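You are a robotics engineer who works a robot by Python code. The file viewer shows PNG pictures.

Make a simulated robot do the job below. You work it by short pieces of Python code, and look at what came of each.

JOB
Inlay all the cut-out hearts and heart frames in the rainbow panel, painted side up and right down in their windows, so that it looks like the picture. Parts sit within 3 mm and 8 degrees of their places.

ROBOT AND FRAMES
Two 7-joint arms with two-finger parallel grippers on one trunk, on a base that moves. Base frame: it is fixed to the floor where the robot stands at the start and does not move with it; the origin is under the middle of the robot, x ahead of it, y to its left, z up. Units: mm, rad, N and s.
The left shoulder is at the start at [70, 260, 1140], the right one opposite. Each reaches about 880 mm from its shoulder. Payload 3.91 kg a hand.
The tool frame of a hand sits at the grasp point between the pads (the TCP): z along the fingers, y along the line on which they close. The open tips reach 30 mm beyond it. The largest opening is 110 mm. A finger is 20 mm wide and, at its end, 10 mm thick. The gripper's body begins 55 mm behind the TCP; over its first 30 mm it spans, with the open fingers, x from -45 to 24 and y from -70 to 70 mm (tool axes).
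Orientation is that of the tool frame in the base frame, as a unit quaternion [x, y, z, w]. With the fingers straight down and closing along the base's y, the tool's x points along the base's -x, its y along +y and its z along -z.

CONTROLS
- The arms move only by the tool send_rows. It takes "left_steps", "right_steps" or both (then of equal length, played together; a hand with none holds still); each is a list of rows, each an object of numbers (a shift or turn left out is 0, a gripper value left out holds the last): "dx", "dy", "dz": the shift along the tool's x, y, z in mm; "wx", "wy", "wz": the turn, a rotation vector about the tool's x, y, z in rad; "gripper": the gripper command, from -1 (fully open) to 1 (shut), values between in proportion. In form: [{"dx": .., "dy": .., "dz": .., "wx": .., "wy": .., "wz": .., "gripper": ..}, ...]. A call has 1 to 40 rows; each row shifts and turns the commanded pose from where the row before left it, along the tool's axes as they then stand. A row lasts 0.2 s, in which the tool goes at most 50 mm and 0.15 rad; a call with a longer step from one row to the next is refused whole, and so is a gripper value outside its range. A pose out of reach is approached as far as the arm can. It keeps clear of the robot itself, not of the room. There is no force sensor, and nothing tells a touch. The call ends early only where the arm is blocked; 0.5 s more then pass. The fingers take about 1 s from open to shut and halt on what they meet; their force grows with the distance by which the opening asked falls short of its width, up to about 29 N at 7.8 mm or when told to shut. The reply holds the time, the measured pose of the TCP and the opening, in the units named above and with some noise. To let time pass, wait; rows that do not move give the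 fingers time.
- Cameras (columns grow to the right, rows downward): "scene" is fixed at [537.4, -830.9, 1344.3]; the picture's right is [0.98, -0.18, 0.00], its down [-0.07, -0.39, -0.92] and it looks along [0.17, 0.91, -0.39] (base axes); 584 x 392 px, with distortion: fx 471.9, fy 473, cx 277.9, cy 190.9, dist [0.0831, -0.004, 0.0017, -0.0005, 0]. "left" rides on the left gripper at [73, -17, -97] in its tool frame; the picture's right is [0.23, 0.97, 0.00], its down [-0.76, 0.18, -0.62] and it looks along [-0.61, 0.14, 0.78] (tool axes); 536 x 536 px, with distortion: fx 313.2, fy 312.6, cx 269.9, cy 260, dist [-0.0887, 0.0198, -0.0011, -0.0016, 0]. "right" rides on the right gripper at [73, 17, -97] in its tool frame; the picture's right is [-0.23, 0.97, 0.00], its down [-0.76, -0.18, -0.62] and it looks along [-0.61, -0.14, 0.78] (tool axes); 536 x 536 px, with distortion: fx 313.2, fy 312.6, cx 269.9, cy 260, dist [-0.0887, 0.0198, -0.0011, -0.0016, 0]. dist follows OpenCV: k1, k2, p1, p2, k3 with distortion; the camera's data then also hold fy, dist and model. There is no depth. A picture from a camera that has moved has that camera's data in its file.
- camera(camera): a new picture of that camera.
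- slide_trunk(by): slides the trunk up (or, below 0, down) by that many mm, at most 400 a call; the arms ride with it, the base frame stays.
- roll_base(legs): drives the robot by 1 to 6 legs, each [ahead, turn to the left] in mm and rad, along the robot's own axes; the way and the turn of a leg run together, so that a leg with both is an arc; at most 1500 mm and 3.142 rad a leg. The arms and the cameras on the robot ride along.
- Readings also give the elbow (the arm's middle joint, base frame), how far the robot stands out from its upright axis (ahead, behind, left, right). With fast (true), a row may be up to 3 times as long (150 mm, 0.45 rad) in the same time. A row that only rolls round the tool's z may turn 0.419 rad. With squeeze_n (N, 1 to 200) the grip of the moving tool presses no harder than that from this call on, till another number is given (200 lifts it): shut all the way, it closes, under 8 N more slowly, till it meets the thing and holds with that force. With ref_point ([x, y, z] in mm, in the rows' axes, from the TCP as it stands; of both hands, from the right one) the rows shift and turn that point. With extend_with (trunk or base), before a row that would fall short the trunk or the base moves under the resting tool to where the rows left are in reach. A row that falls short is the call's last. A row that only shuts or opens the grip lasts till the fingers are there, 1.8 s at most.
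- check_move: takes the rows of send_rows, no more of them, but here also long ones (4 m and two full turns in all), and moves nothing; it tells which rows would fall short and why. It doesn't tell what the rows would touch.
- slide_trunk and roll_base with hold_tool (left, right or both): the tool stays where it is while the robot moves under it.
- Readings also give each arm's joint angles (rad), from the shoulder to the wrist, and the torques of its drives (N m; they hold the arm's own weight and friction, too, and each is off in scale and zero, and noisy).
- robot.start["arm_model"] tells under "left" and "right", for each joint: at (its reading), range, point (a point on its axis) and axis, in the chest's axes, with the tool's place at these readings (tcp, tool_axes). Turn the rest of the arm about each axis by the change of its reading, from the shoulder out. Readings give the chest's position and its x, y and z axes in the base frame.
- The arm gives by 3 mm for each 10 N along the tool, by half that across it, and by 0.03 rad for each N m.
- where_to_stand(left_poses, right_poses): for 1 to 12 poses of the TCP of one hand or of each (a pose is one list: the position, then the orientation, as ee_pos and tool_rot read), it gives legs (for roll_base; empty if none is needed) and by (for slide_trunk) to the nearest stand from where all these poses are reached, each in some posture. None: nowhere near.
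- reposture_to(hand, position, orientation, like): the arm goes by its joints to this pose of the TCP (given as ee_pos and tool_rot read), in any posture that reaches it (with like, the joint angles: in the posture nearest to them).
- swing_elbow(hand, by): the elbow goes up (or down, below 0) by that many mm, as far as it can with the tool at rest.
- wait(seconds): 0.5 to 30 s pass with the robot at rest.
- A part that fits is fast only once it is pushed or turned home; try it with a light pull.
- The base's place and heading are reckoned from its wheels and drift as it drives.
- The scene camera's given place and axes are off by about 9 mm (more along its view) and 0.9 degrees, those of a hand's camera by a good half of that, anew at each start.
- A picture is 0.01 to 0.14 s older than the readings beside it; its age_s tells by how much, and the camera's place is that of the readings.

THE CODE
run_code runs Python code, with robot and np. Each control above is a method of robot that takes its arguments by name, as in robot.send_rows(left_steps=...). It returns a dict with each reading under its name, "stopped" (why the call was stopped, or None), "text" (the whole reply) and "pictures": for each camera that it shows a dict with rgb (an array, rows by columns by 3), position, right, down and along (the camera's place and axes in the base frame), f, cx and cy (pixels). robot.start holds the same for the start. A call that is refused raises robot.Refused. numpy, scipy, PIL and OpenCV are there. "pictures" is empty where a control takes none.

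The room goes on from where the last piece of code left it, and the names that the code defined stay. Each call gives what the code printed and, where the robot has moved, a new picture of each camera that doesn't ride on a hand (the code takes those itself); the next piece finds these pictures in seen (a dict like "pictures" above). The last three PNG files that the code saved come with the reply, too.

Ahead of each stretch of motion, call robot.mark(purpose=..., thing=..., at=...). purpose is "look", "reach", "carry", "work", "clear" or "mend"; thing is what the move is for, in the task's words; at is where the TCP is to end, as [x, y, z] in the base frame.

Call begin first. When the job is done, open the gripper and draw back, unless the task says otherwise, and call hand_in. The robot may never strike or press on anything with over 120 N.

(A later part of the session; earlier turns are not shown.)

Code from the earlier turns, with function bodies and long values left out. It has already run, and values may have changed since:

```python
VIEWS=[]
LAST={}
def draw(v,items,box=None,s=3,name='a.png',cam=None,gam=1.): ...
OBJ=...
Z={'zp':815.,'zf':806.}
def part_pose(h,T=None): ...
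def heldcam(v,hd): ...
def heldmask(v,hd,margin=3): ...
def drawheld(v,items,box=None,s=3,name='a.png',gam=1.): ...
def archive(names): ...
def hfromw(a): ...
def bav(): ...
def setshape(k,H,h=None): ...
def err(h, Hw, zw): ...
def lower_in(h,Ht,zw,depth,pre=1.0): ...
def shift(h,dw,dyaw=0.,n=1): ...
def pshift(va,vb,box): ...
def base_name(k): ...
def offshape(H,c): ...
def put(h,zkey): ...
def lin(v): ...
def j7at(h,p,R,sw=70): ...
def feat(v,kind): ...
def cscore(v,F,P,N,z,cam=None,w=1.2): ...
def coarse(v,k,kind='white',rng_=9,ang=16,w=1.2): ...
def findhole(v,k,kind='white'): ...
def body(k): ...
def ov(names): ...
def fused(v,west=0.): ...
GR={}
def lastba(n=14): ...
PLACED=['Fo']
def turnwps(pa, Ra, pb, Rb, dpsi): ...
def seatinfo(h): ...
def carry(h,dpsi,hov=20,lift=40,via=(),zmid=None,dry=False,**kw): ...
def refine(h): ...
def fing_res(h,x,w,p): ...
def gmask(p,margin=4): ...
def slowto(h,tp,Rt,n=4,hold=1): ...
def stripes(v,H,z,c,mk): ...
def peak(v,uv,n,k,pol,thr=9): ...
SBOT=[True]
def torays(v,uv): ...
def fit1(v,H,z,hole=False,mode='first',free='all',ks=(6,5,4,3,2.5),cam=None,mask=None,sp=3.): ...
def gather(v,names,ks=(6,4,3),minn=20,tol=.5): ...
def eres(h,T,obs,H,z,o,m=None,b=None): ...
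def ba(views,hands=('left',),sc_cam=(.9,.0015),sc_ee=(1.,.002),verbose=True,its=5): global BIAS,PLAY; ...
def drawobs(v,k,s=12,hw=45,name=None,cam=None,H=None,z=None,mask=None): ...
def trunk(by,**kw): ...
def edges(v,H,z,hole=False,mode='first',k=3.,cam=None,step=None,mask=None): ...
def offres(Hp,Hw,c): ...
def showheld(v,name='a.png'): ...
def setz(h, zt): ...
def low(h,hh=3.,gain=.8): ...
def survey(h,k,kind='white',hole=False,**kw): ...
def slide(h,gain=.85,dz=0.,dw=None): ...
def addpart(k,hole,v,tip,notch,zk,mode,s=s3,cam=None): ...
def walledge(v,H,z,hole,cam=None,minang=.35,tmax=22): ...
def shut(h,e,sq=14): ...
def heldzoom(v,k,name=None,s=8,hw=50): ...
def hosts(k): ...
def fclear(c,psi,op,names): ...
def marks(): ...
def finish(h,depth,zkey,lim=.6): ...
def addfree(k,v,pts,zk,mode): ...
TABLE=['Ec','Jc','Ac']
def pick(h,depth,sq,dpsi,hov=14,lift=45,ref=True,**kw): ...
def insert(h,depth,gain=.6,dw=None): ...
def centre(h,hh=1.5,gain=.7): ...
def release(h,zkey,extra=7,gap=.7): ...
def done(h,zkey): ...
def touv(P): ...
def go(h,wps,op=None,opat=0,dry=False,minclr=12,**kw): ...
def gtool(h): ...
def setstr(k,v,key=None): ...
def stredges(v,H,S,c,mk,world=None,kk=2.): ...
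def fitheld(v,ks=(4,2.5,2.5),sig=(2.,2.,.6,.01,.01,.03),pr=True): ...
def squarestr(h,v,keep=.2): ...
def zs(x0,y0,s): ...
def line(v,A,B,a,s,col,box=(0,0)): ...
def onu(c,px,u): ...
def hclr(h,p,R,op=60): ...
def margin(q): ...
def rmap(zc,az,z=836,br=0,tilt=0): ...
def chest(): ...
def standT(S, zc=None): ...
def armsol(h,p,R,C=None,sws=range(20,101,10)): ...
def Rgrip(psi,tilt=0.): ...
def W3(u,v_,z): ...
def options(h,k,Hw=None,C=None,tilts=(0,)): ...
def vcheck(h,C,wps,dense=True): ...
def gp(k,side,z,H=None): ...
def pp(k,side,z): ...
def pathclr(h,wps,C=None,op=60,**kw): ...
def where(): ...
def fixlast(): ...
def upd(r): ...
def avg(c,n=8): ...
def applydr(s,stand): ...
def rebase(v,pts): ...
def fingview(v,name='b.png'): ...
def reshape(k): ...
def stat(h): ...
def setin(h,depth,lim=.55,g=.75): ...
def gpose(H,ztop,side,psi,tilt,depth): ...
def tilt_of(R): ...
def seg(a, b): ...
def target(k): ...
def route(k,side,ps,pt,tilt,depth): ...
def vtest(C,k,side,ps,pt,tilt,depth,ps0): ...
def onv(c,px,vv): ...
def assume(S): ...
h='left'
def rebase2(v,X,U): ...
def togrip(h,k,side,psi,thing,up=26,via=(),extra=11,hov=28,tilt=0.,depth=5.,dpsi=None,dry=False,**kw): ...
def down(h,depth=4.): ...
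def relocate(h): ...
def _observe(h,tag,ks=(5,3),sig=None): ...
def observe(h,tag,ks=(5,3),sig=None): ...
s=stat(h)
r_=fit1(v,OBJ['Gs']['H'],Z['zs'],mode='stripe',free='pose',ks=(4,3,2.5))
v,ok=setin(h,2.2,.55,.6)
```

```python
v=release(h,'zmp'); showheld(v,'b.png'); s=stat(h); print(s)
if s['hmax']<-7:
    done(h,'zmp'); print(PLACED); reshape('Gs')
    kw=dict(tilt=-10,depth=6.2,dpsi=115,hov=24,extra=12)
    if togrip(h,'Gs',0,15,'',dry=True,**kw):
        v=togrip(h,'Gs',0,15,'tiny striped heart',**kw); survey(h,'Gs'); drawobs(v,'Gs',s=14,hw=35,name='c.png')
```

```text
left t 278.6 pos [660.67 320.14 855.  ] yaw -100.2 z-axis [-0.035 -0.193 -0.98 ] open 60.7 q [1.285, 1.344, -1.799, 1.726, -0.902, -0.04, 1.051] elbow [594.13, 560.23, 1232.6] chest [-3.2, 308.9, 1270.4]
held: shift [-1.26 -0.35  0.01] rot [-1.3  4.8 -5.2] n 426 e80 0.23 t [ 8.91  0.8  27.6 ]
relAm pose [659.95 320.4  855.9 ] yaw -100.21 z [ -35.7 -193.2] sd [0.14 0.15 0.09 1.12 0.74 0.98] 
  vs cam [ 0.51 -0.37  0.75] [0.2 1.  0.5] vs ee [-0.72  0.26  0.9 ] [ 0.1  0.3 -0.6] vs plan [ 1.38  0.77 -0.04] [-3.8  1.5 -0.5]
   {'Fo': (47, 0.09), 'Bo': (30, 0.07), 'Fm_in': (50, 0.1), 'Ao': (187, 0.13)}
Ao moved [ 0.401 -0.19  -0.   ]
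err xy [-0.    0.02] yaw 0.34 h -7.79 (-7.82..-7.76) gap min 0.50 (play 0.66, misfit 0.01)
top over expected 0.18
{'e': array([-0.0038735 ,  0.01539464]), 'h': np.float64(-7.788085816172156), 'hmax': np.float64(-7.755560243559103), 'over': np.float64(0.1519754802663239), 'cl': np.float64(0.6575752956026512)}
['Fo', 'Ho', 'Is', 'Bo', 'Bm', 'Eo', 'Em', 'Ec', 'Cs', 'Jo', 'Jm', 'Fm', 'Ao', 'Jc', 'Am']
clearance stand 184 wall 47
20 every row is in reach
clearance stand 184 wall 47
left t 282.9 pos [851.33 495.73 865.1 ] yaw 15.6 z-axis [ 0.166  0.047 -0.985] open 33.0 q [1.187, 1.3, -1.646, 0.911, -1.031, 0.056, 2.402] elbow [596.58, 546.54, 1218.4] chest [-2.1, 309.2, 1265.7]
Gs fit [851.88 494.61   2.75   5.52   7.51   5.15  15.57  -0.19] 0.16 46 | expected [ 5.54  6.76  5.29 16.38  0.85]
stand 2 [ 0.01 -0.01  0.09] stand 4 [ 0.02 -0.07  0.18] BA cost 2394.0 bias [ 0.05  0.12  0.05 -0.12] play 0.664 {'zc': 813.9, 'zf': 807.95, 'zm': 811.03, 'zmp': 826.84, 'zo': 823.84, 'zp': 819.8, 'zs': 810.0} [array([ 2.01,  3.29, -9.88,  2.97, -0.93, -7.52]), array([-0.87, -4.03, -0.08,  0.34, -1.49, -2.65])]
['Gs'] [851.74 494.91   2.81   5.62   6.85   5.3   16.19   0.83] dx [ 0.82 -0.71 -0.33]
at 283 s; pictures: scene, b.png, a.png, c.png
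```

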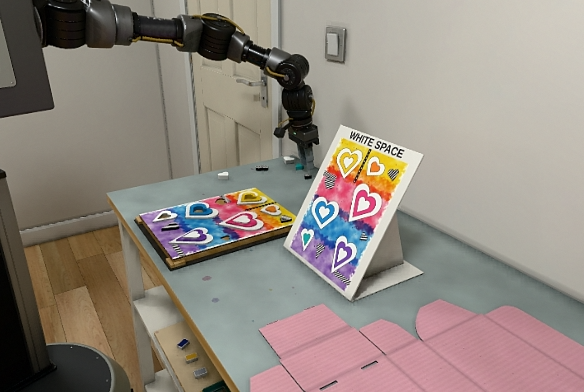

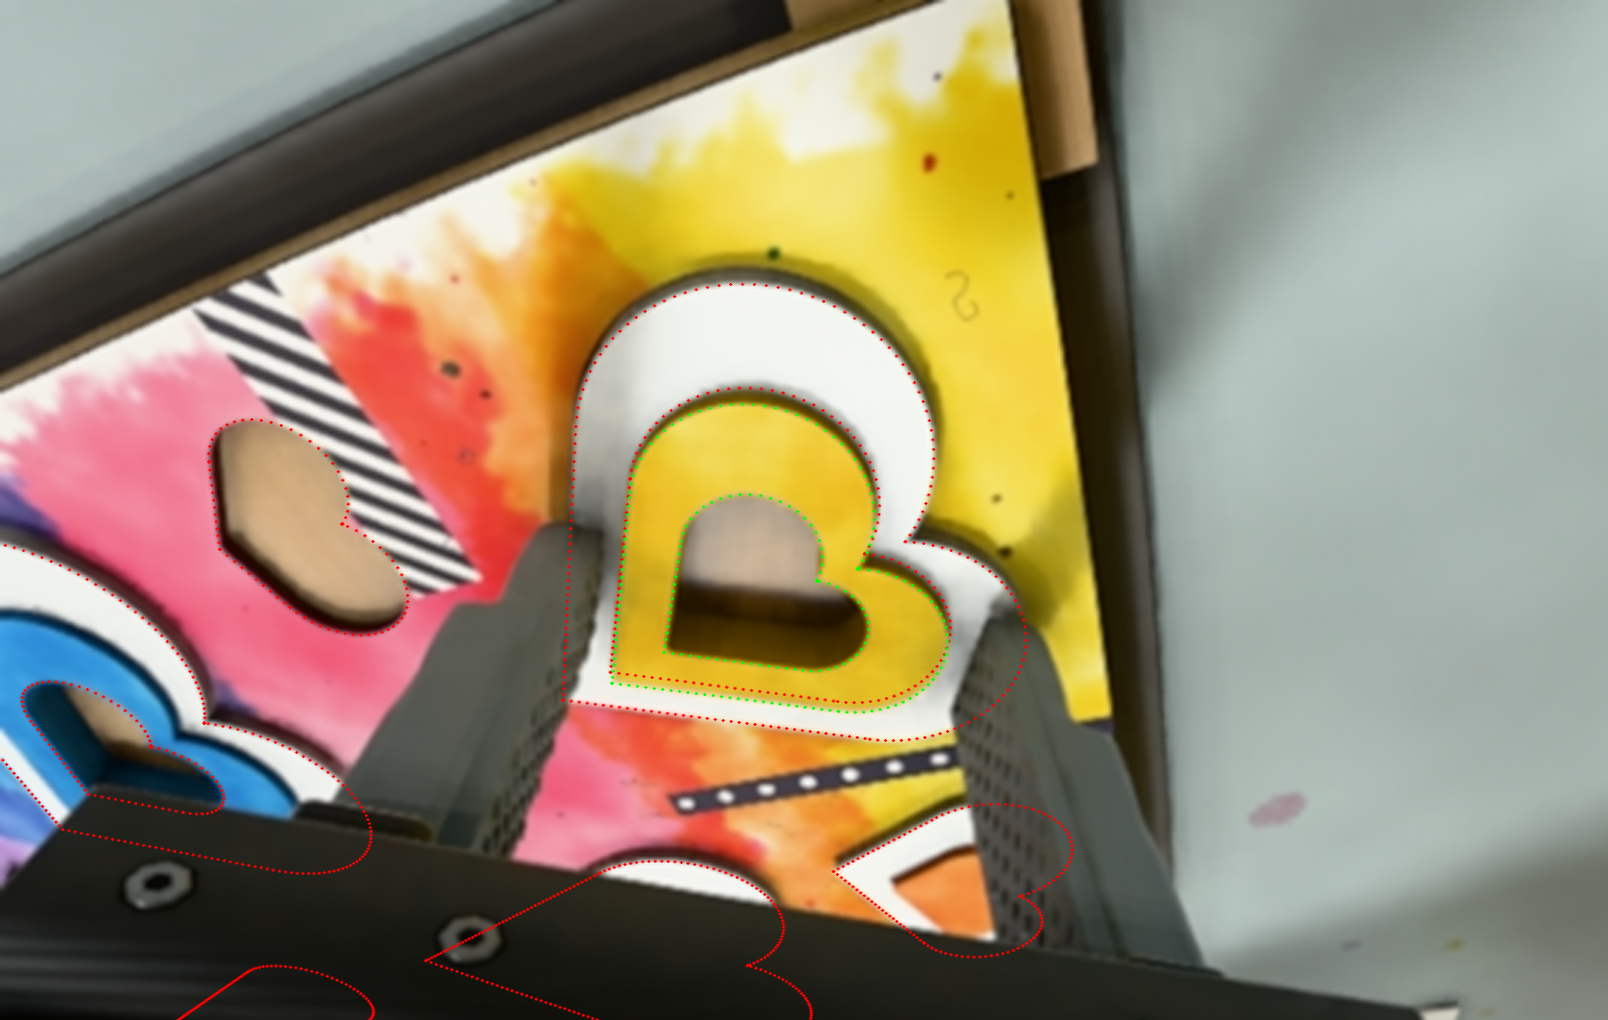

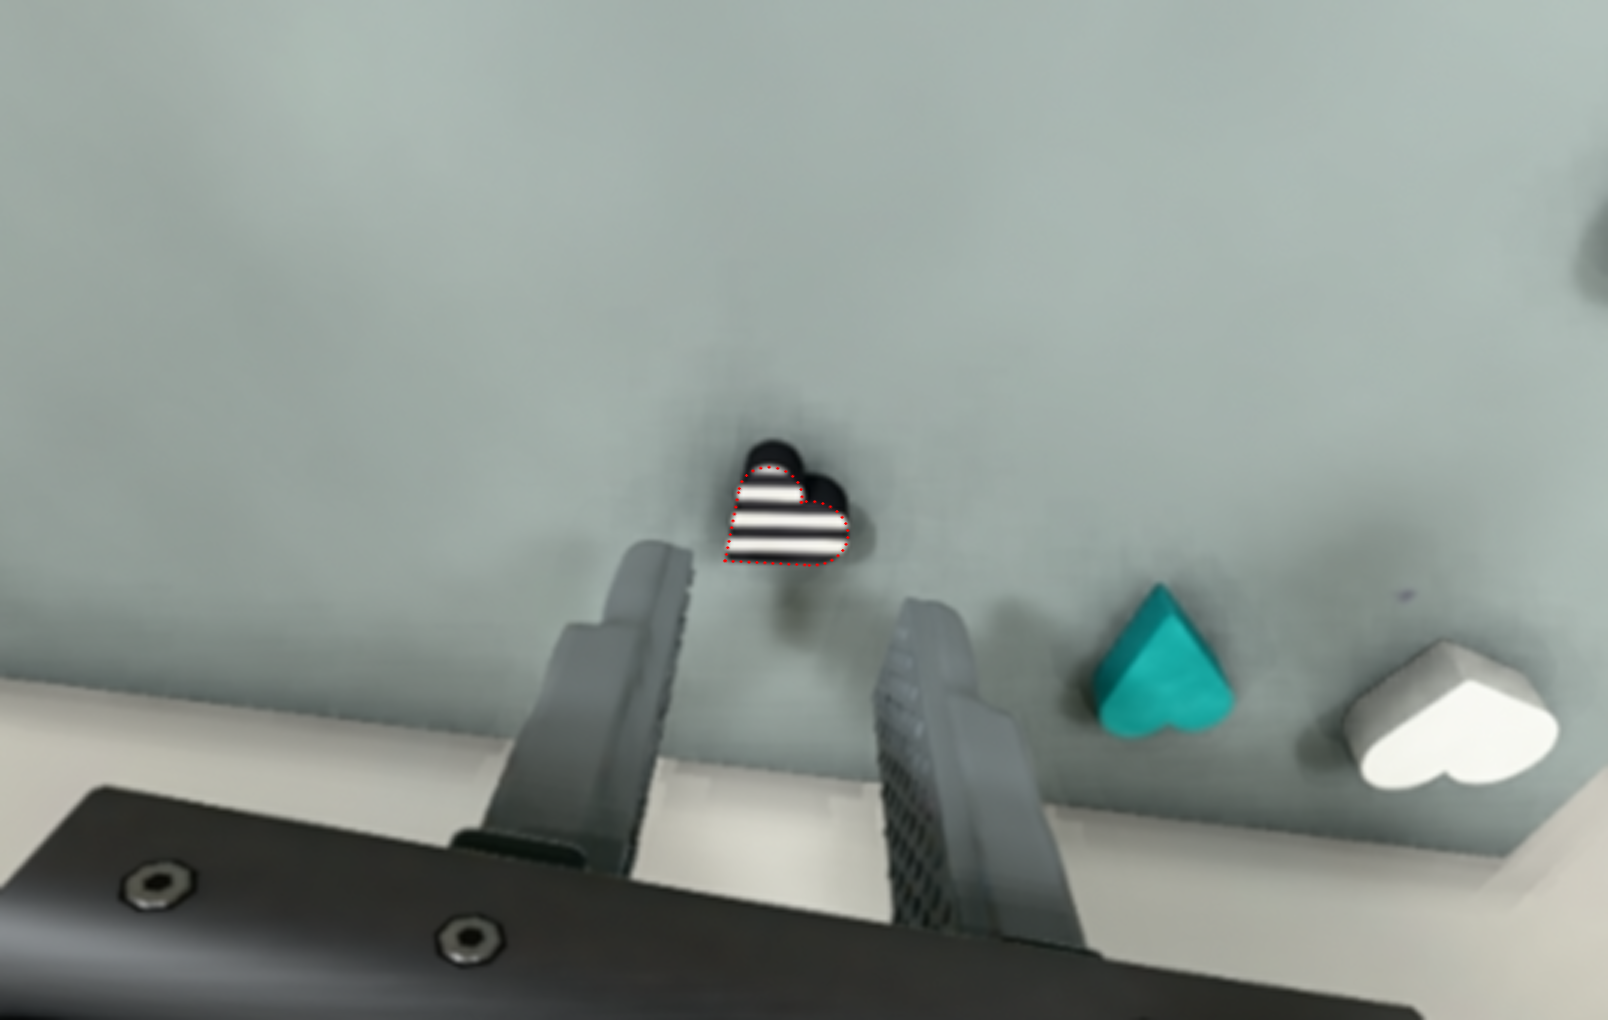

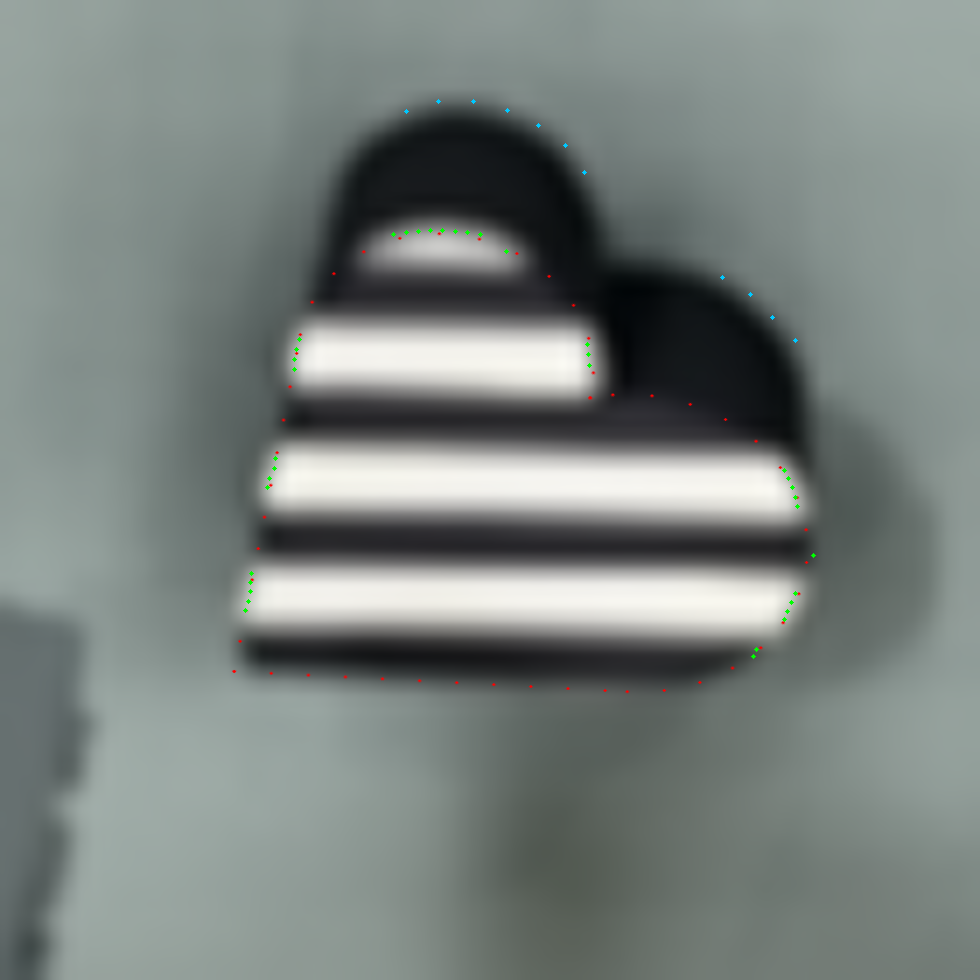

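```python
v=VIEWS[-1]; reshape('Hm'); coarse(v,'Hm','sat',rng_=4,ang=8) if False else None
OBJ['Hm']['H']=fit1(v,OBJ['Hm']['H'],Z['zm'],mode='first',free='pose',ks=(4,3,2.5))[0]
gather(v,['Hm','Fc'],ks=(4,3)); print({k:len(o[1]) for k,o in v['obs'].items()}); lastba(); TABLE+=['Fc','Hm']; print(OBJ['Hm']['H'].round(2),OBJ['Fc']['H'].round(2),OBJ['Gs']['H'].round(2))
draw(v,ov(['Hm','Fc','Gs']),box=(230,130,536,290),s=5,name='b.png')
v,e,ok=down(h,6.2); print(ok)
if ok:
    setstr('Gs',v); v=shut(h,e,10); SBOT[0]=False; print(LAST[h+'_opening'],GR[h]['w'],gtool(h)); heldzoom(v,'Gs','a.png',s=14,hw=35)
```

```text
{'Gs': 47, 'Hm': 70, 'Fc': 73}
stand 2 [-0.   -0.01 -0.06] stand 4 [-0.04 -0.    0.08] BA cost 2403.1 bias [ 0.05  0.13  0.05 -0.12] play 0.664 {'zc': 813.91, 'zf': 807.96, 'zm': 811.04, 'zmp': 826.85, 'zo': 823.85, 'zp': 819.82, 'zs': 810.01} [array([ 2.02,  3.3 , -9.9 ,  2.98, -0.92, -7.44]), array([-0.87, -4.02, -0.09,  0.35, -1.51, -2.64])]
[850.1  586.23   0.63   7.01   7.93   6.46  26.51  -3.36] [824.04 647.89   0.71  11.7   10.56   9.55  22.36  -3.58] [850.62 494.95   2.81   5.6    6.82   5.3   16.24   0.83]
clearance stand 293 wall 47
left t 284.3 pos [851.55 493.31 836.7 ] yaw 16.0 z-axis [ 0.168  0.048 -0.985] open 33.0 q [1.108, 1.25, -1.646, 0.841, -0.962, 0.093, 2.414] elbow [596.41, 533.86, 1202.0] chest [-1.94, 308.76, 1265.7]
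atGs pose [850.03 494.63 835.79] yaw 16.07 z [167.3  46.9] sd [0.2  0.21 0.26 1.19 1.5  1.16] 
  vs cam [ 2.05 -0.27  0.16] [-2.3  1.2 -0.6] vs ee [-1.52  1.32 -0.91] [-1.4  0.9  1.2] vs plan [-0.2  -0.85  0.7 ] [-1.2 -0.4  1.3]
   {'Fc': (58, 0.19), 'Hm': (72, 0.26), 'Gs': (36, 0.16)}
grasp in tool [-0.43  0.66 24.5 ] yaw -0.3
True
Gs stripes [-2.3    5.366 -1.274  0.169] 86 0.088
left t 285.7 pos [851.35 493.41 836.7 ] yaw 16.0 z-axis [ 0.168  0.048 -0.985] open 20.4 q [1.108, 1.248, -1.646, 0.84, -0.963, 0.094, 2.412] elbow [596.41, 533.86, 1202.0] chest [-2.14, 308.76, 1265.7]
held: shift [-0.26 -0.85 -0.1 ] rot [-0.  -0.4 -7.9] n 99 e80 0.22 t [ 3.58 -0.77 25.4 ]
width 21.12
gripGs pose [849.91 494.87 835.65] yaw 16.06 z [166.7  47.7] sd [0.2  0.22 0.28 1.23 1.51 1.17] 
  vs cam [ 2.08 -0.17 -0.04] [-2.   1.1 -0.5] vs ee [-1.44  1.46 -1.05] [-0.5  1.5  1. ] vs plan [-0.12  0.23 -0.14] [ 0.8  0.6 -0.1]
   {'Fc': (59, 0.2), 'Hm': (73, 0.25)}
top in tool by landmarks 25.41 (132 points)
20.4 21.115709797058084 (array([ 0.6 , -0.15, 25.93]), np.float64(-0.16276713625379102))
at 286 s; pictures: scene, b.png, a.png
```

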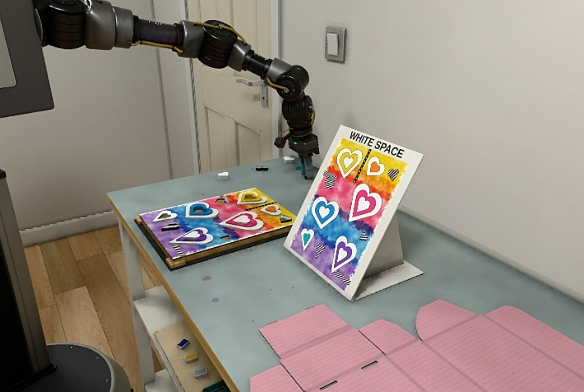

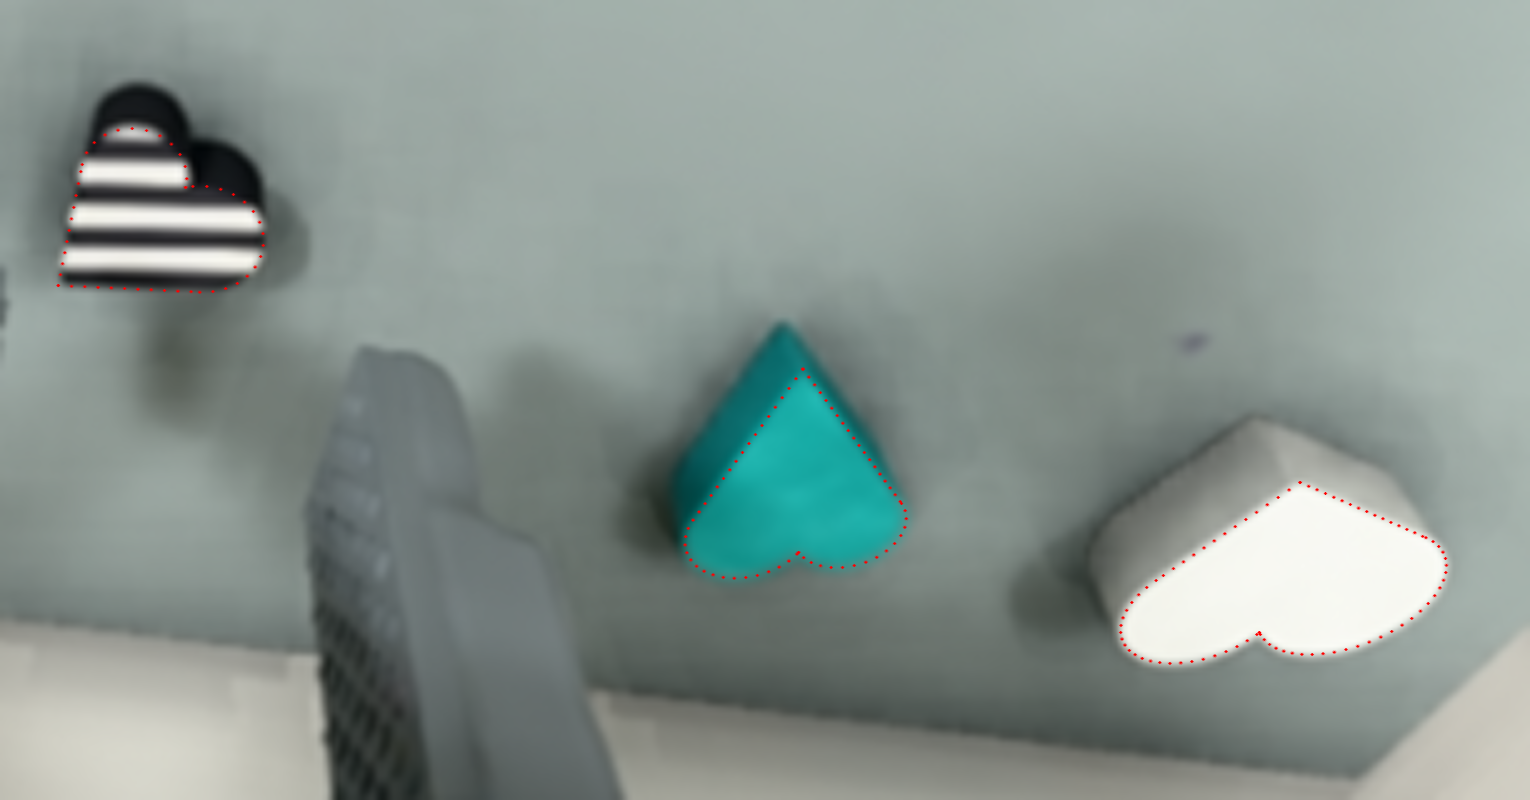

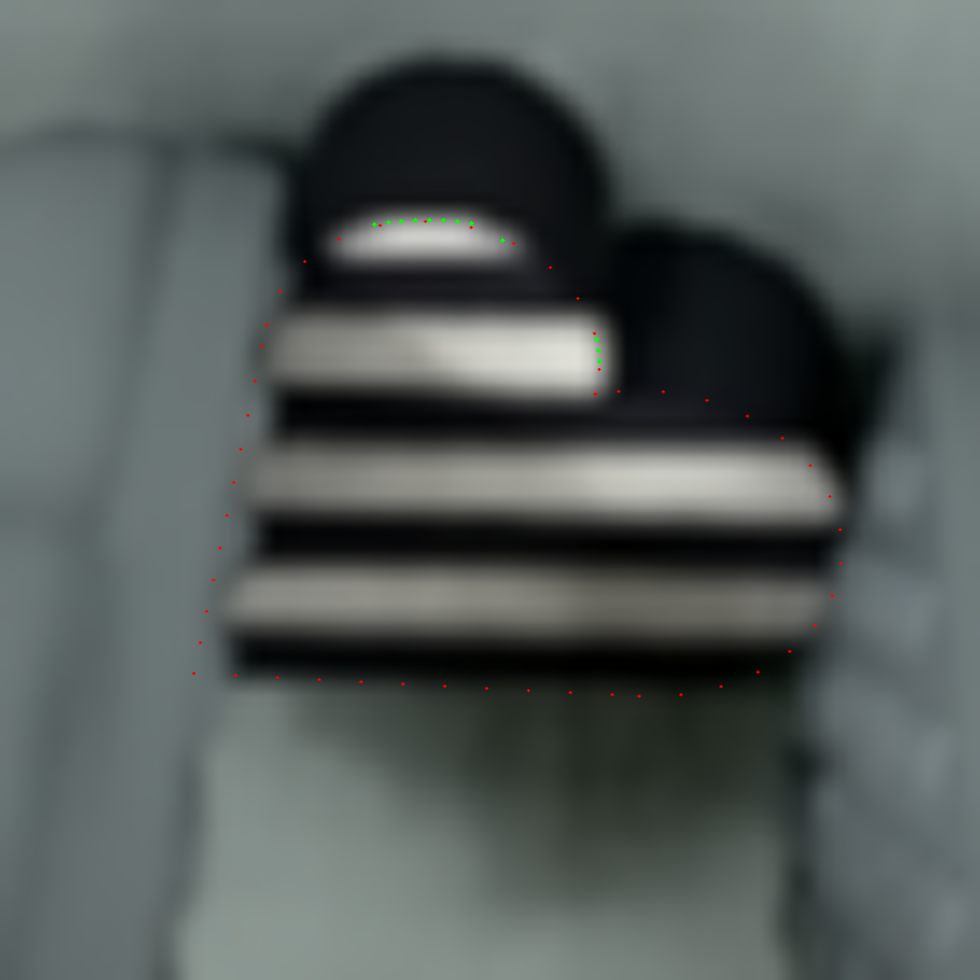

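```python
v,Ht=carry(h,-167,hov=13,lift=46); print(stat(h),gtool(h)); showheld(v)
```

```text
clearance stand 89 wall 47
left t 291.3 pos [581.2 118.5 867.5] yaw -151.9 z-axis [-0.154 -0.082 -0.985] open 20.6 q [1.447, 0.808, -1.845, 1.592, -1.112, 0.054, 0.585] elbow [616.7, 358.82, 1216.6] chest [-3.14, 308.06, 1259.6]
held: shift [-0.02  0.   -0.  ] rot [-0.  -0.1  0. ] n 89 e80 0.18 t [ 3.56 -0.76 25.41]
overGs pose [580.2  118.8  867.69] yaw -151.97 z [-154.2  -81.4] sd [0.06 0.06 0.1  1.03 0.81 0.34] 
  vs cam [ 0.88 -0.5   0.66] [-0.5 -2.2 -0.5] vs ee [-1.    0.3   0.19] [ 0.3  0.1 -0.8] vs plan [-0.59 -0.13 -0.77] [ 0.1  1.3 -2.2]
   {'wG': (34, 0.18), 'Fo': (55, 0.15), 'Eo': (174, 0.07), 'Jo': (113, 0.14)}
err xy [-0.64 -0.14] yaw -0.13 h 12.24 (12.23..12.26) gap min -0.01 (play 0.63, misfit 0.08)
{'e': array([-0.64112116, -0.13530846]), 'h': np.float64(12.239044477813877), 'hmax': np.float64(12.258309896541164), 'over': np.float64(0.6396784755559902), 'cl': np.float64(0.6306158816962927)} (array([ 0.59, -0.14, 25.93]), np.float64(-0.16225365074085119))
at 291 s; pictures: scene, a.png
```

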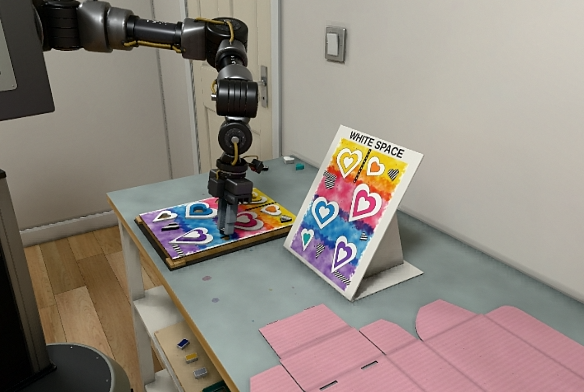

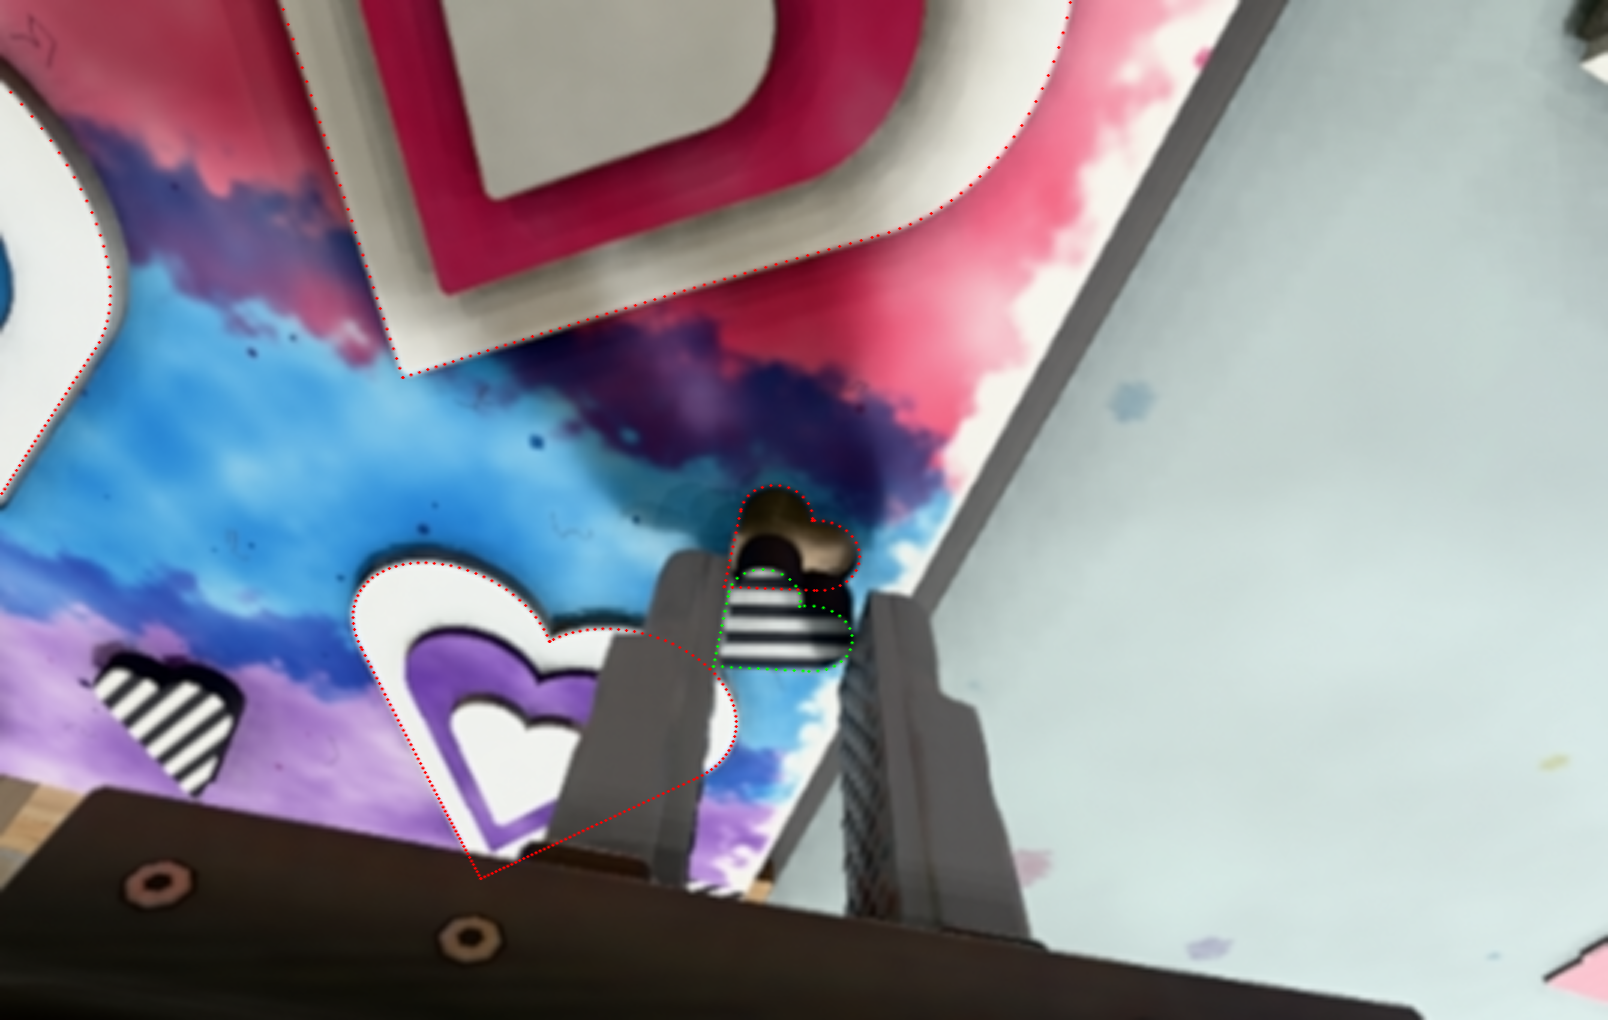

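```python
v,ok=setin(h,2.0,.5,.5); print(ok,stat(h)); showheld(v)
```

```text
held: shift [-0. -0. -0.] rot [-0.  -0.1 -0. ] n 90 e80 0.18 t [ 3.56 -0.77 25.41]
lowGs pose [581.22 118.79 858.64] yaw -151.88 z [-154.   -81.5] sd [0.06 0.05 0.11 1.13 0.78 0.37] 
  vs cam [ 0.76 -0.18 -0.48] [ 0.7 -1.1  0.2] vs ee [-1.38  0.88  0.54] [0.5 0.1 0.7] vs plan [ 0.72 -0.08  0.18] [0.2 0.6 0.4]
   {'Fo': (39, 0.15), 'Eo': (191, 0.07), 'Jo': (103, 0.13)}
err xy [ 0.38 -0.14] yaw -0.04 h 3.18 (3.18..3.21) gap min 0.24 (play 0.63, misfit 0.08)
held: shift [ 0.01 -0.01 -0.  ] rot [ 0.1 -3.2 -0.1] n 98 e80 0.18 t [ 3.57 -0.78 25.4 ]
inGs pose [580.4  118.65 854.9 ] yaw -151.89 z [-153.4  -82.6] sd [0.06 0.05 0.1  1.12 0.76 0.36] 
  vs cam [-0.46 -0.77  1.25] [ 0.7  0.3 -0.4] vs ee [-1.4  -0.36 -0.1 ] [-0.6 -0.5  0.8] vs plan [-0.63 -0.21  1.44] [-1.1 -0.6  0.1]
   {'Fo': (31, 0.13), 'Eo': (195, 0.07), 'Jo': (105, 0.11)}
err xy [-0.45 -0.32] yaw -0.04 h -0.56 (-0.60..-0.50) gap min 0.03 (play 0.63, misfit 0.08)
False {'e': array([-0.44715821, -0.31913062]), 'h': np.float64(-0.5563593298802516), 'hmax': np.float64(-0.5056029824921779), 'over': np.float64(0.6049170413480286), 'cl': np.float64(0.6306158816962927)}
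at 293 s; pictures: scene, a.png
```

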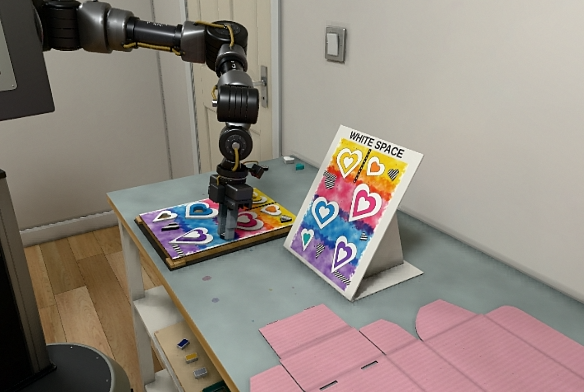

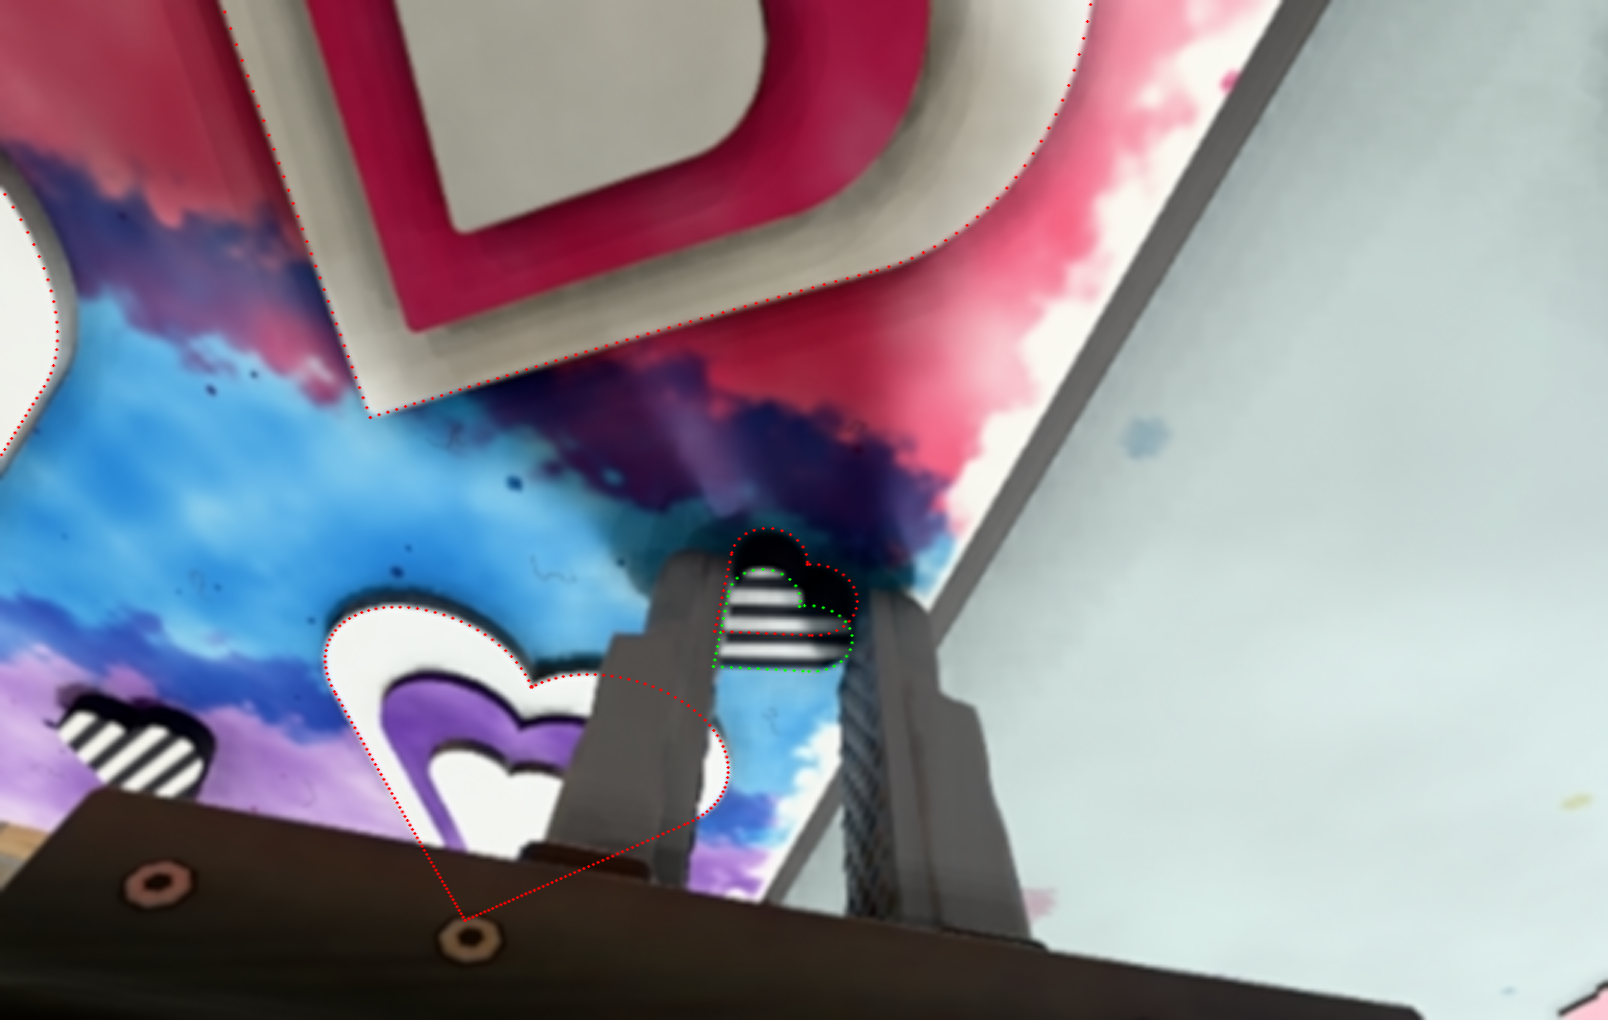

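```python
v,Ht=slide(h,1.0,-.6); print(stat(h)); showheld(v)
```

```text
held: shift [-0. -0. -0.] rot [-0.2 -1.1  0. ] n 97 e80 0.18 t [ 3.56 -0.78 25.4 ]
slideGs pose [581.47 119.1  853.5 ] yaw -151.92 z [-154.8  -82.4] sd [0.06 0.05 0.1  1.13 0.76 0.37] 
  vs cam [-0.46 -0.37  0.01] [ 1.4 -1.3  0.3] vs ee [-0.53  0.39 -0.1 ] [-0.5  0.9  0.1] vs plan [ 0.62  0.13 -0.8 ] [ 0.1  1.4 -0.7]
   {'Fo': (30, 0.17), 'Eo': (200, 0.08), 'Jo': (100, 0.1)}
err xy [0.56 0.13] yaw -0.07 h -1.95 (-2.01..-1.87) gap min 0.06 (play 0.63, misfit 0.08)
{'e': array([0.56023803, 0.13070042]), 'h': np.float64(-1.9500995045821128), 'hmax': np.float64(-1.8674558673212687), 'over': np.float64(0.5735866098345374), 'cl': np.float64(0.6306158816962927)}
at 294 s; pictures: scene, a.png
```

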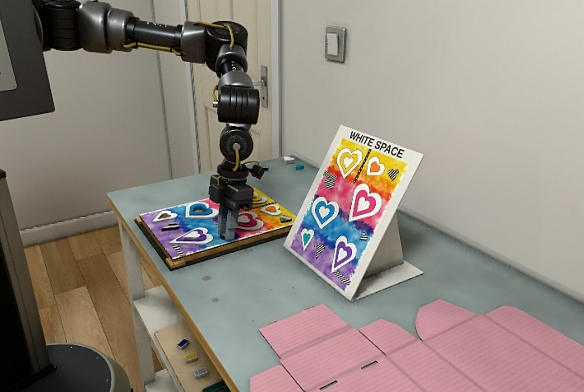

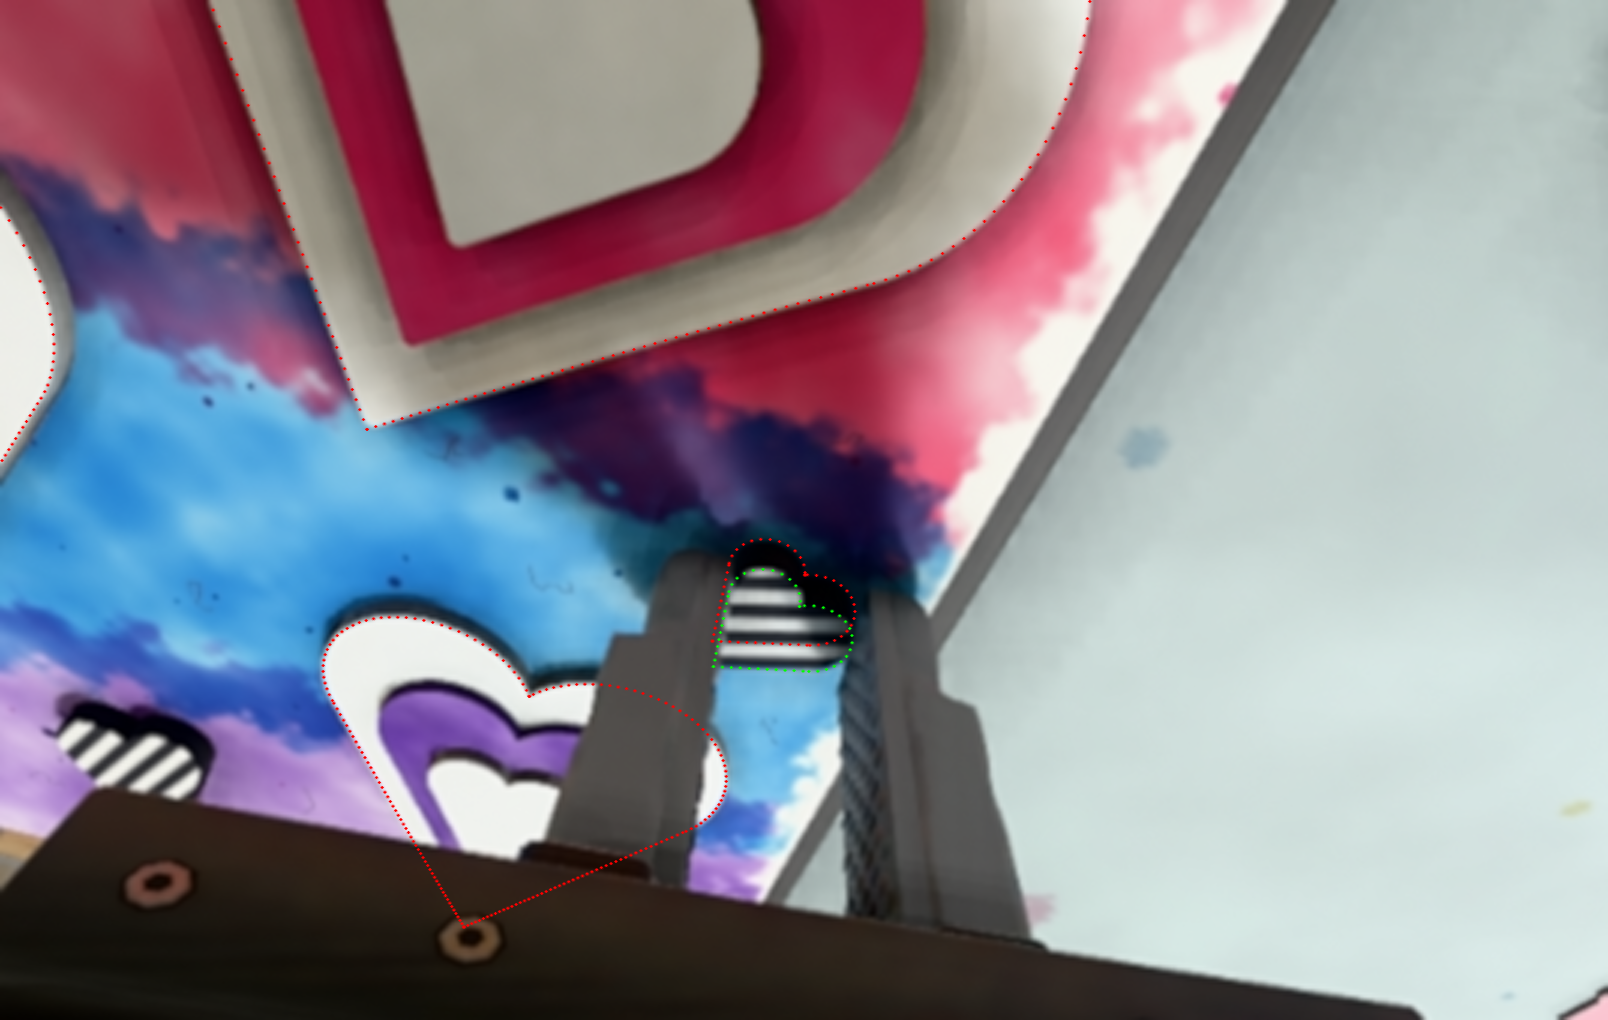

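```python
v=release(h,'zsp'); showheld(v,'b.png'); s=stat(h); print(s)
if s['hmax']<-3.1:
    done(h,'zsp'); SBOT[0]=True; print(PLACED)
    kw=dict(depth=5.,dpsi=58,hov=26,via=[(W3(680,60,890),Rgrip(-130,-6))])
    kw['dpsi']=36
    if togrip(h,'Ac',1,-94,'',dry=True,**kw):
        v=togrip(h,'Ac',1,-94,'white heart',**kw); survey(h,'Ac','white',rng_=5,ang=8)
```

```text
left t 295.1 pos [581.8  118.51 852.1 ] yaw -151.9 z-axis [-0.154 -0.082 -0.985] open 27.5 q [1.415, 0.798, -1.85, 1.559, -1.086, 0.047, 0.562] elbow [615.11, 356.32, 1205.8] chest [-3.14, 308.06, 1259.6]
held: shift [-1.    0.06  1.74] rot [ -8.1 -10.6  -5.8] n 115 e80 0.20 t [ 2.61 -0.72 27.44]
relGs pose [581.74 119.03 852.15] yaw -151.87 z [-154.6  -82.5] sd [0.05 0.04 0.09 1.   0.76 0.34] 
  vs cam [ 0.28 -0.7  -0.68] [ 1.  -1.1  1.6] vs ee [-0.06  0.52  0.05] [-0.4  0.7  1.1] vs plan [ 0.26 -0.07  0.05] [ 0.1 -0.2  1. ]
   {'Fo': (26, 0.15), 'Eo': (200, 0.08), 'Jo': (111, 0.11)}
err xy [-0.28 -0.68] yaw 0.39 h -5.13 (-5.27..-4.99) gap min -0.14 (play 0.63, misfit 0.08)
top over expected -1.48
{'e': array([-0.28347484, -0.68458653]), 'h': np.float64(-5.134344621368541), 'hmax': np.float64(-4.987793001383466), 'over': np.float64(0.7689212252141832), 'cl': np.float64(0.6306158816962927)}
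['Fo', 'Ho', 'Is', 'Bo', 'Bm', 'Eo', 'Em', 'Ec', 'Cs', 'Jo', 'Jm', 'Fm', 'Ao', 'Jc', 'Am', 'Gs']
clearance stand 107 wall 236
15 every row is in reach
left t 298.3 pos [593.01 536.45 871.4 ] yaw -93.8 z-axis [ 0.003  0.003 -1.   ] open 42.5 q [1.374, 1.831, -1.944, 2.004, -1.031, -0.183, 0.939] elbow [488.04, 705.8, 1261.9] chest [-1.84, 309.06, 1258.8]
coarse Ac 60.0 [-1.  0.  0.]
Ac fit [595.33 544.03   2.2   10.34   9.04   8.25  23.45  -0.27] 0.09 93 | expected [10.34  8.97  8.28 23.4  -0.11]
stand 2 [ 0.   -0.    0.05] stand 4 [ 0.03  0.03 -0.09] BA cost 2490.7 bias [ 0.06  0.13  0.04 -0.12] play 0.660 {'zc': 813.9, 'zf': 807.95, 'zm': 811.07, 'zmp': 826.85, 'zo': 823.84, 'zp': 819.81, 'zs': 809.99} [array([ 2.  ,  3.31, -9.87,  3.03, -0.89, -7.5 ]), array([-0.86, -4.03, -0.08,  0.34, -1.56, -2.67])]
['Ac'] [596.16 543.57   2.21  10.34   8.98   8.27  23.4   -0.15] dx [ 1.54 -1.03  0.34]
at 298 s; pictures: scene, b.png, a.png
```

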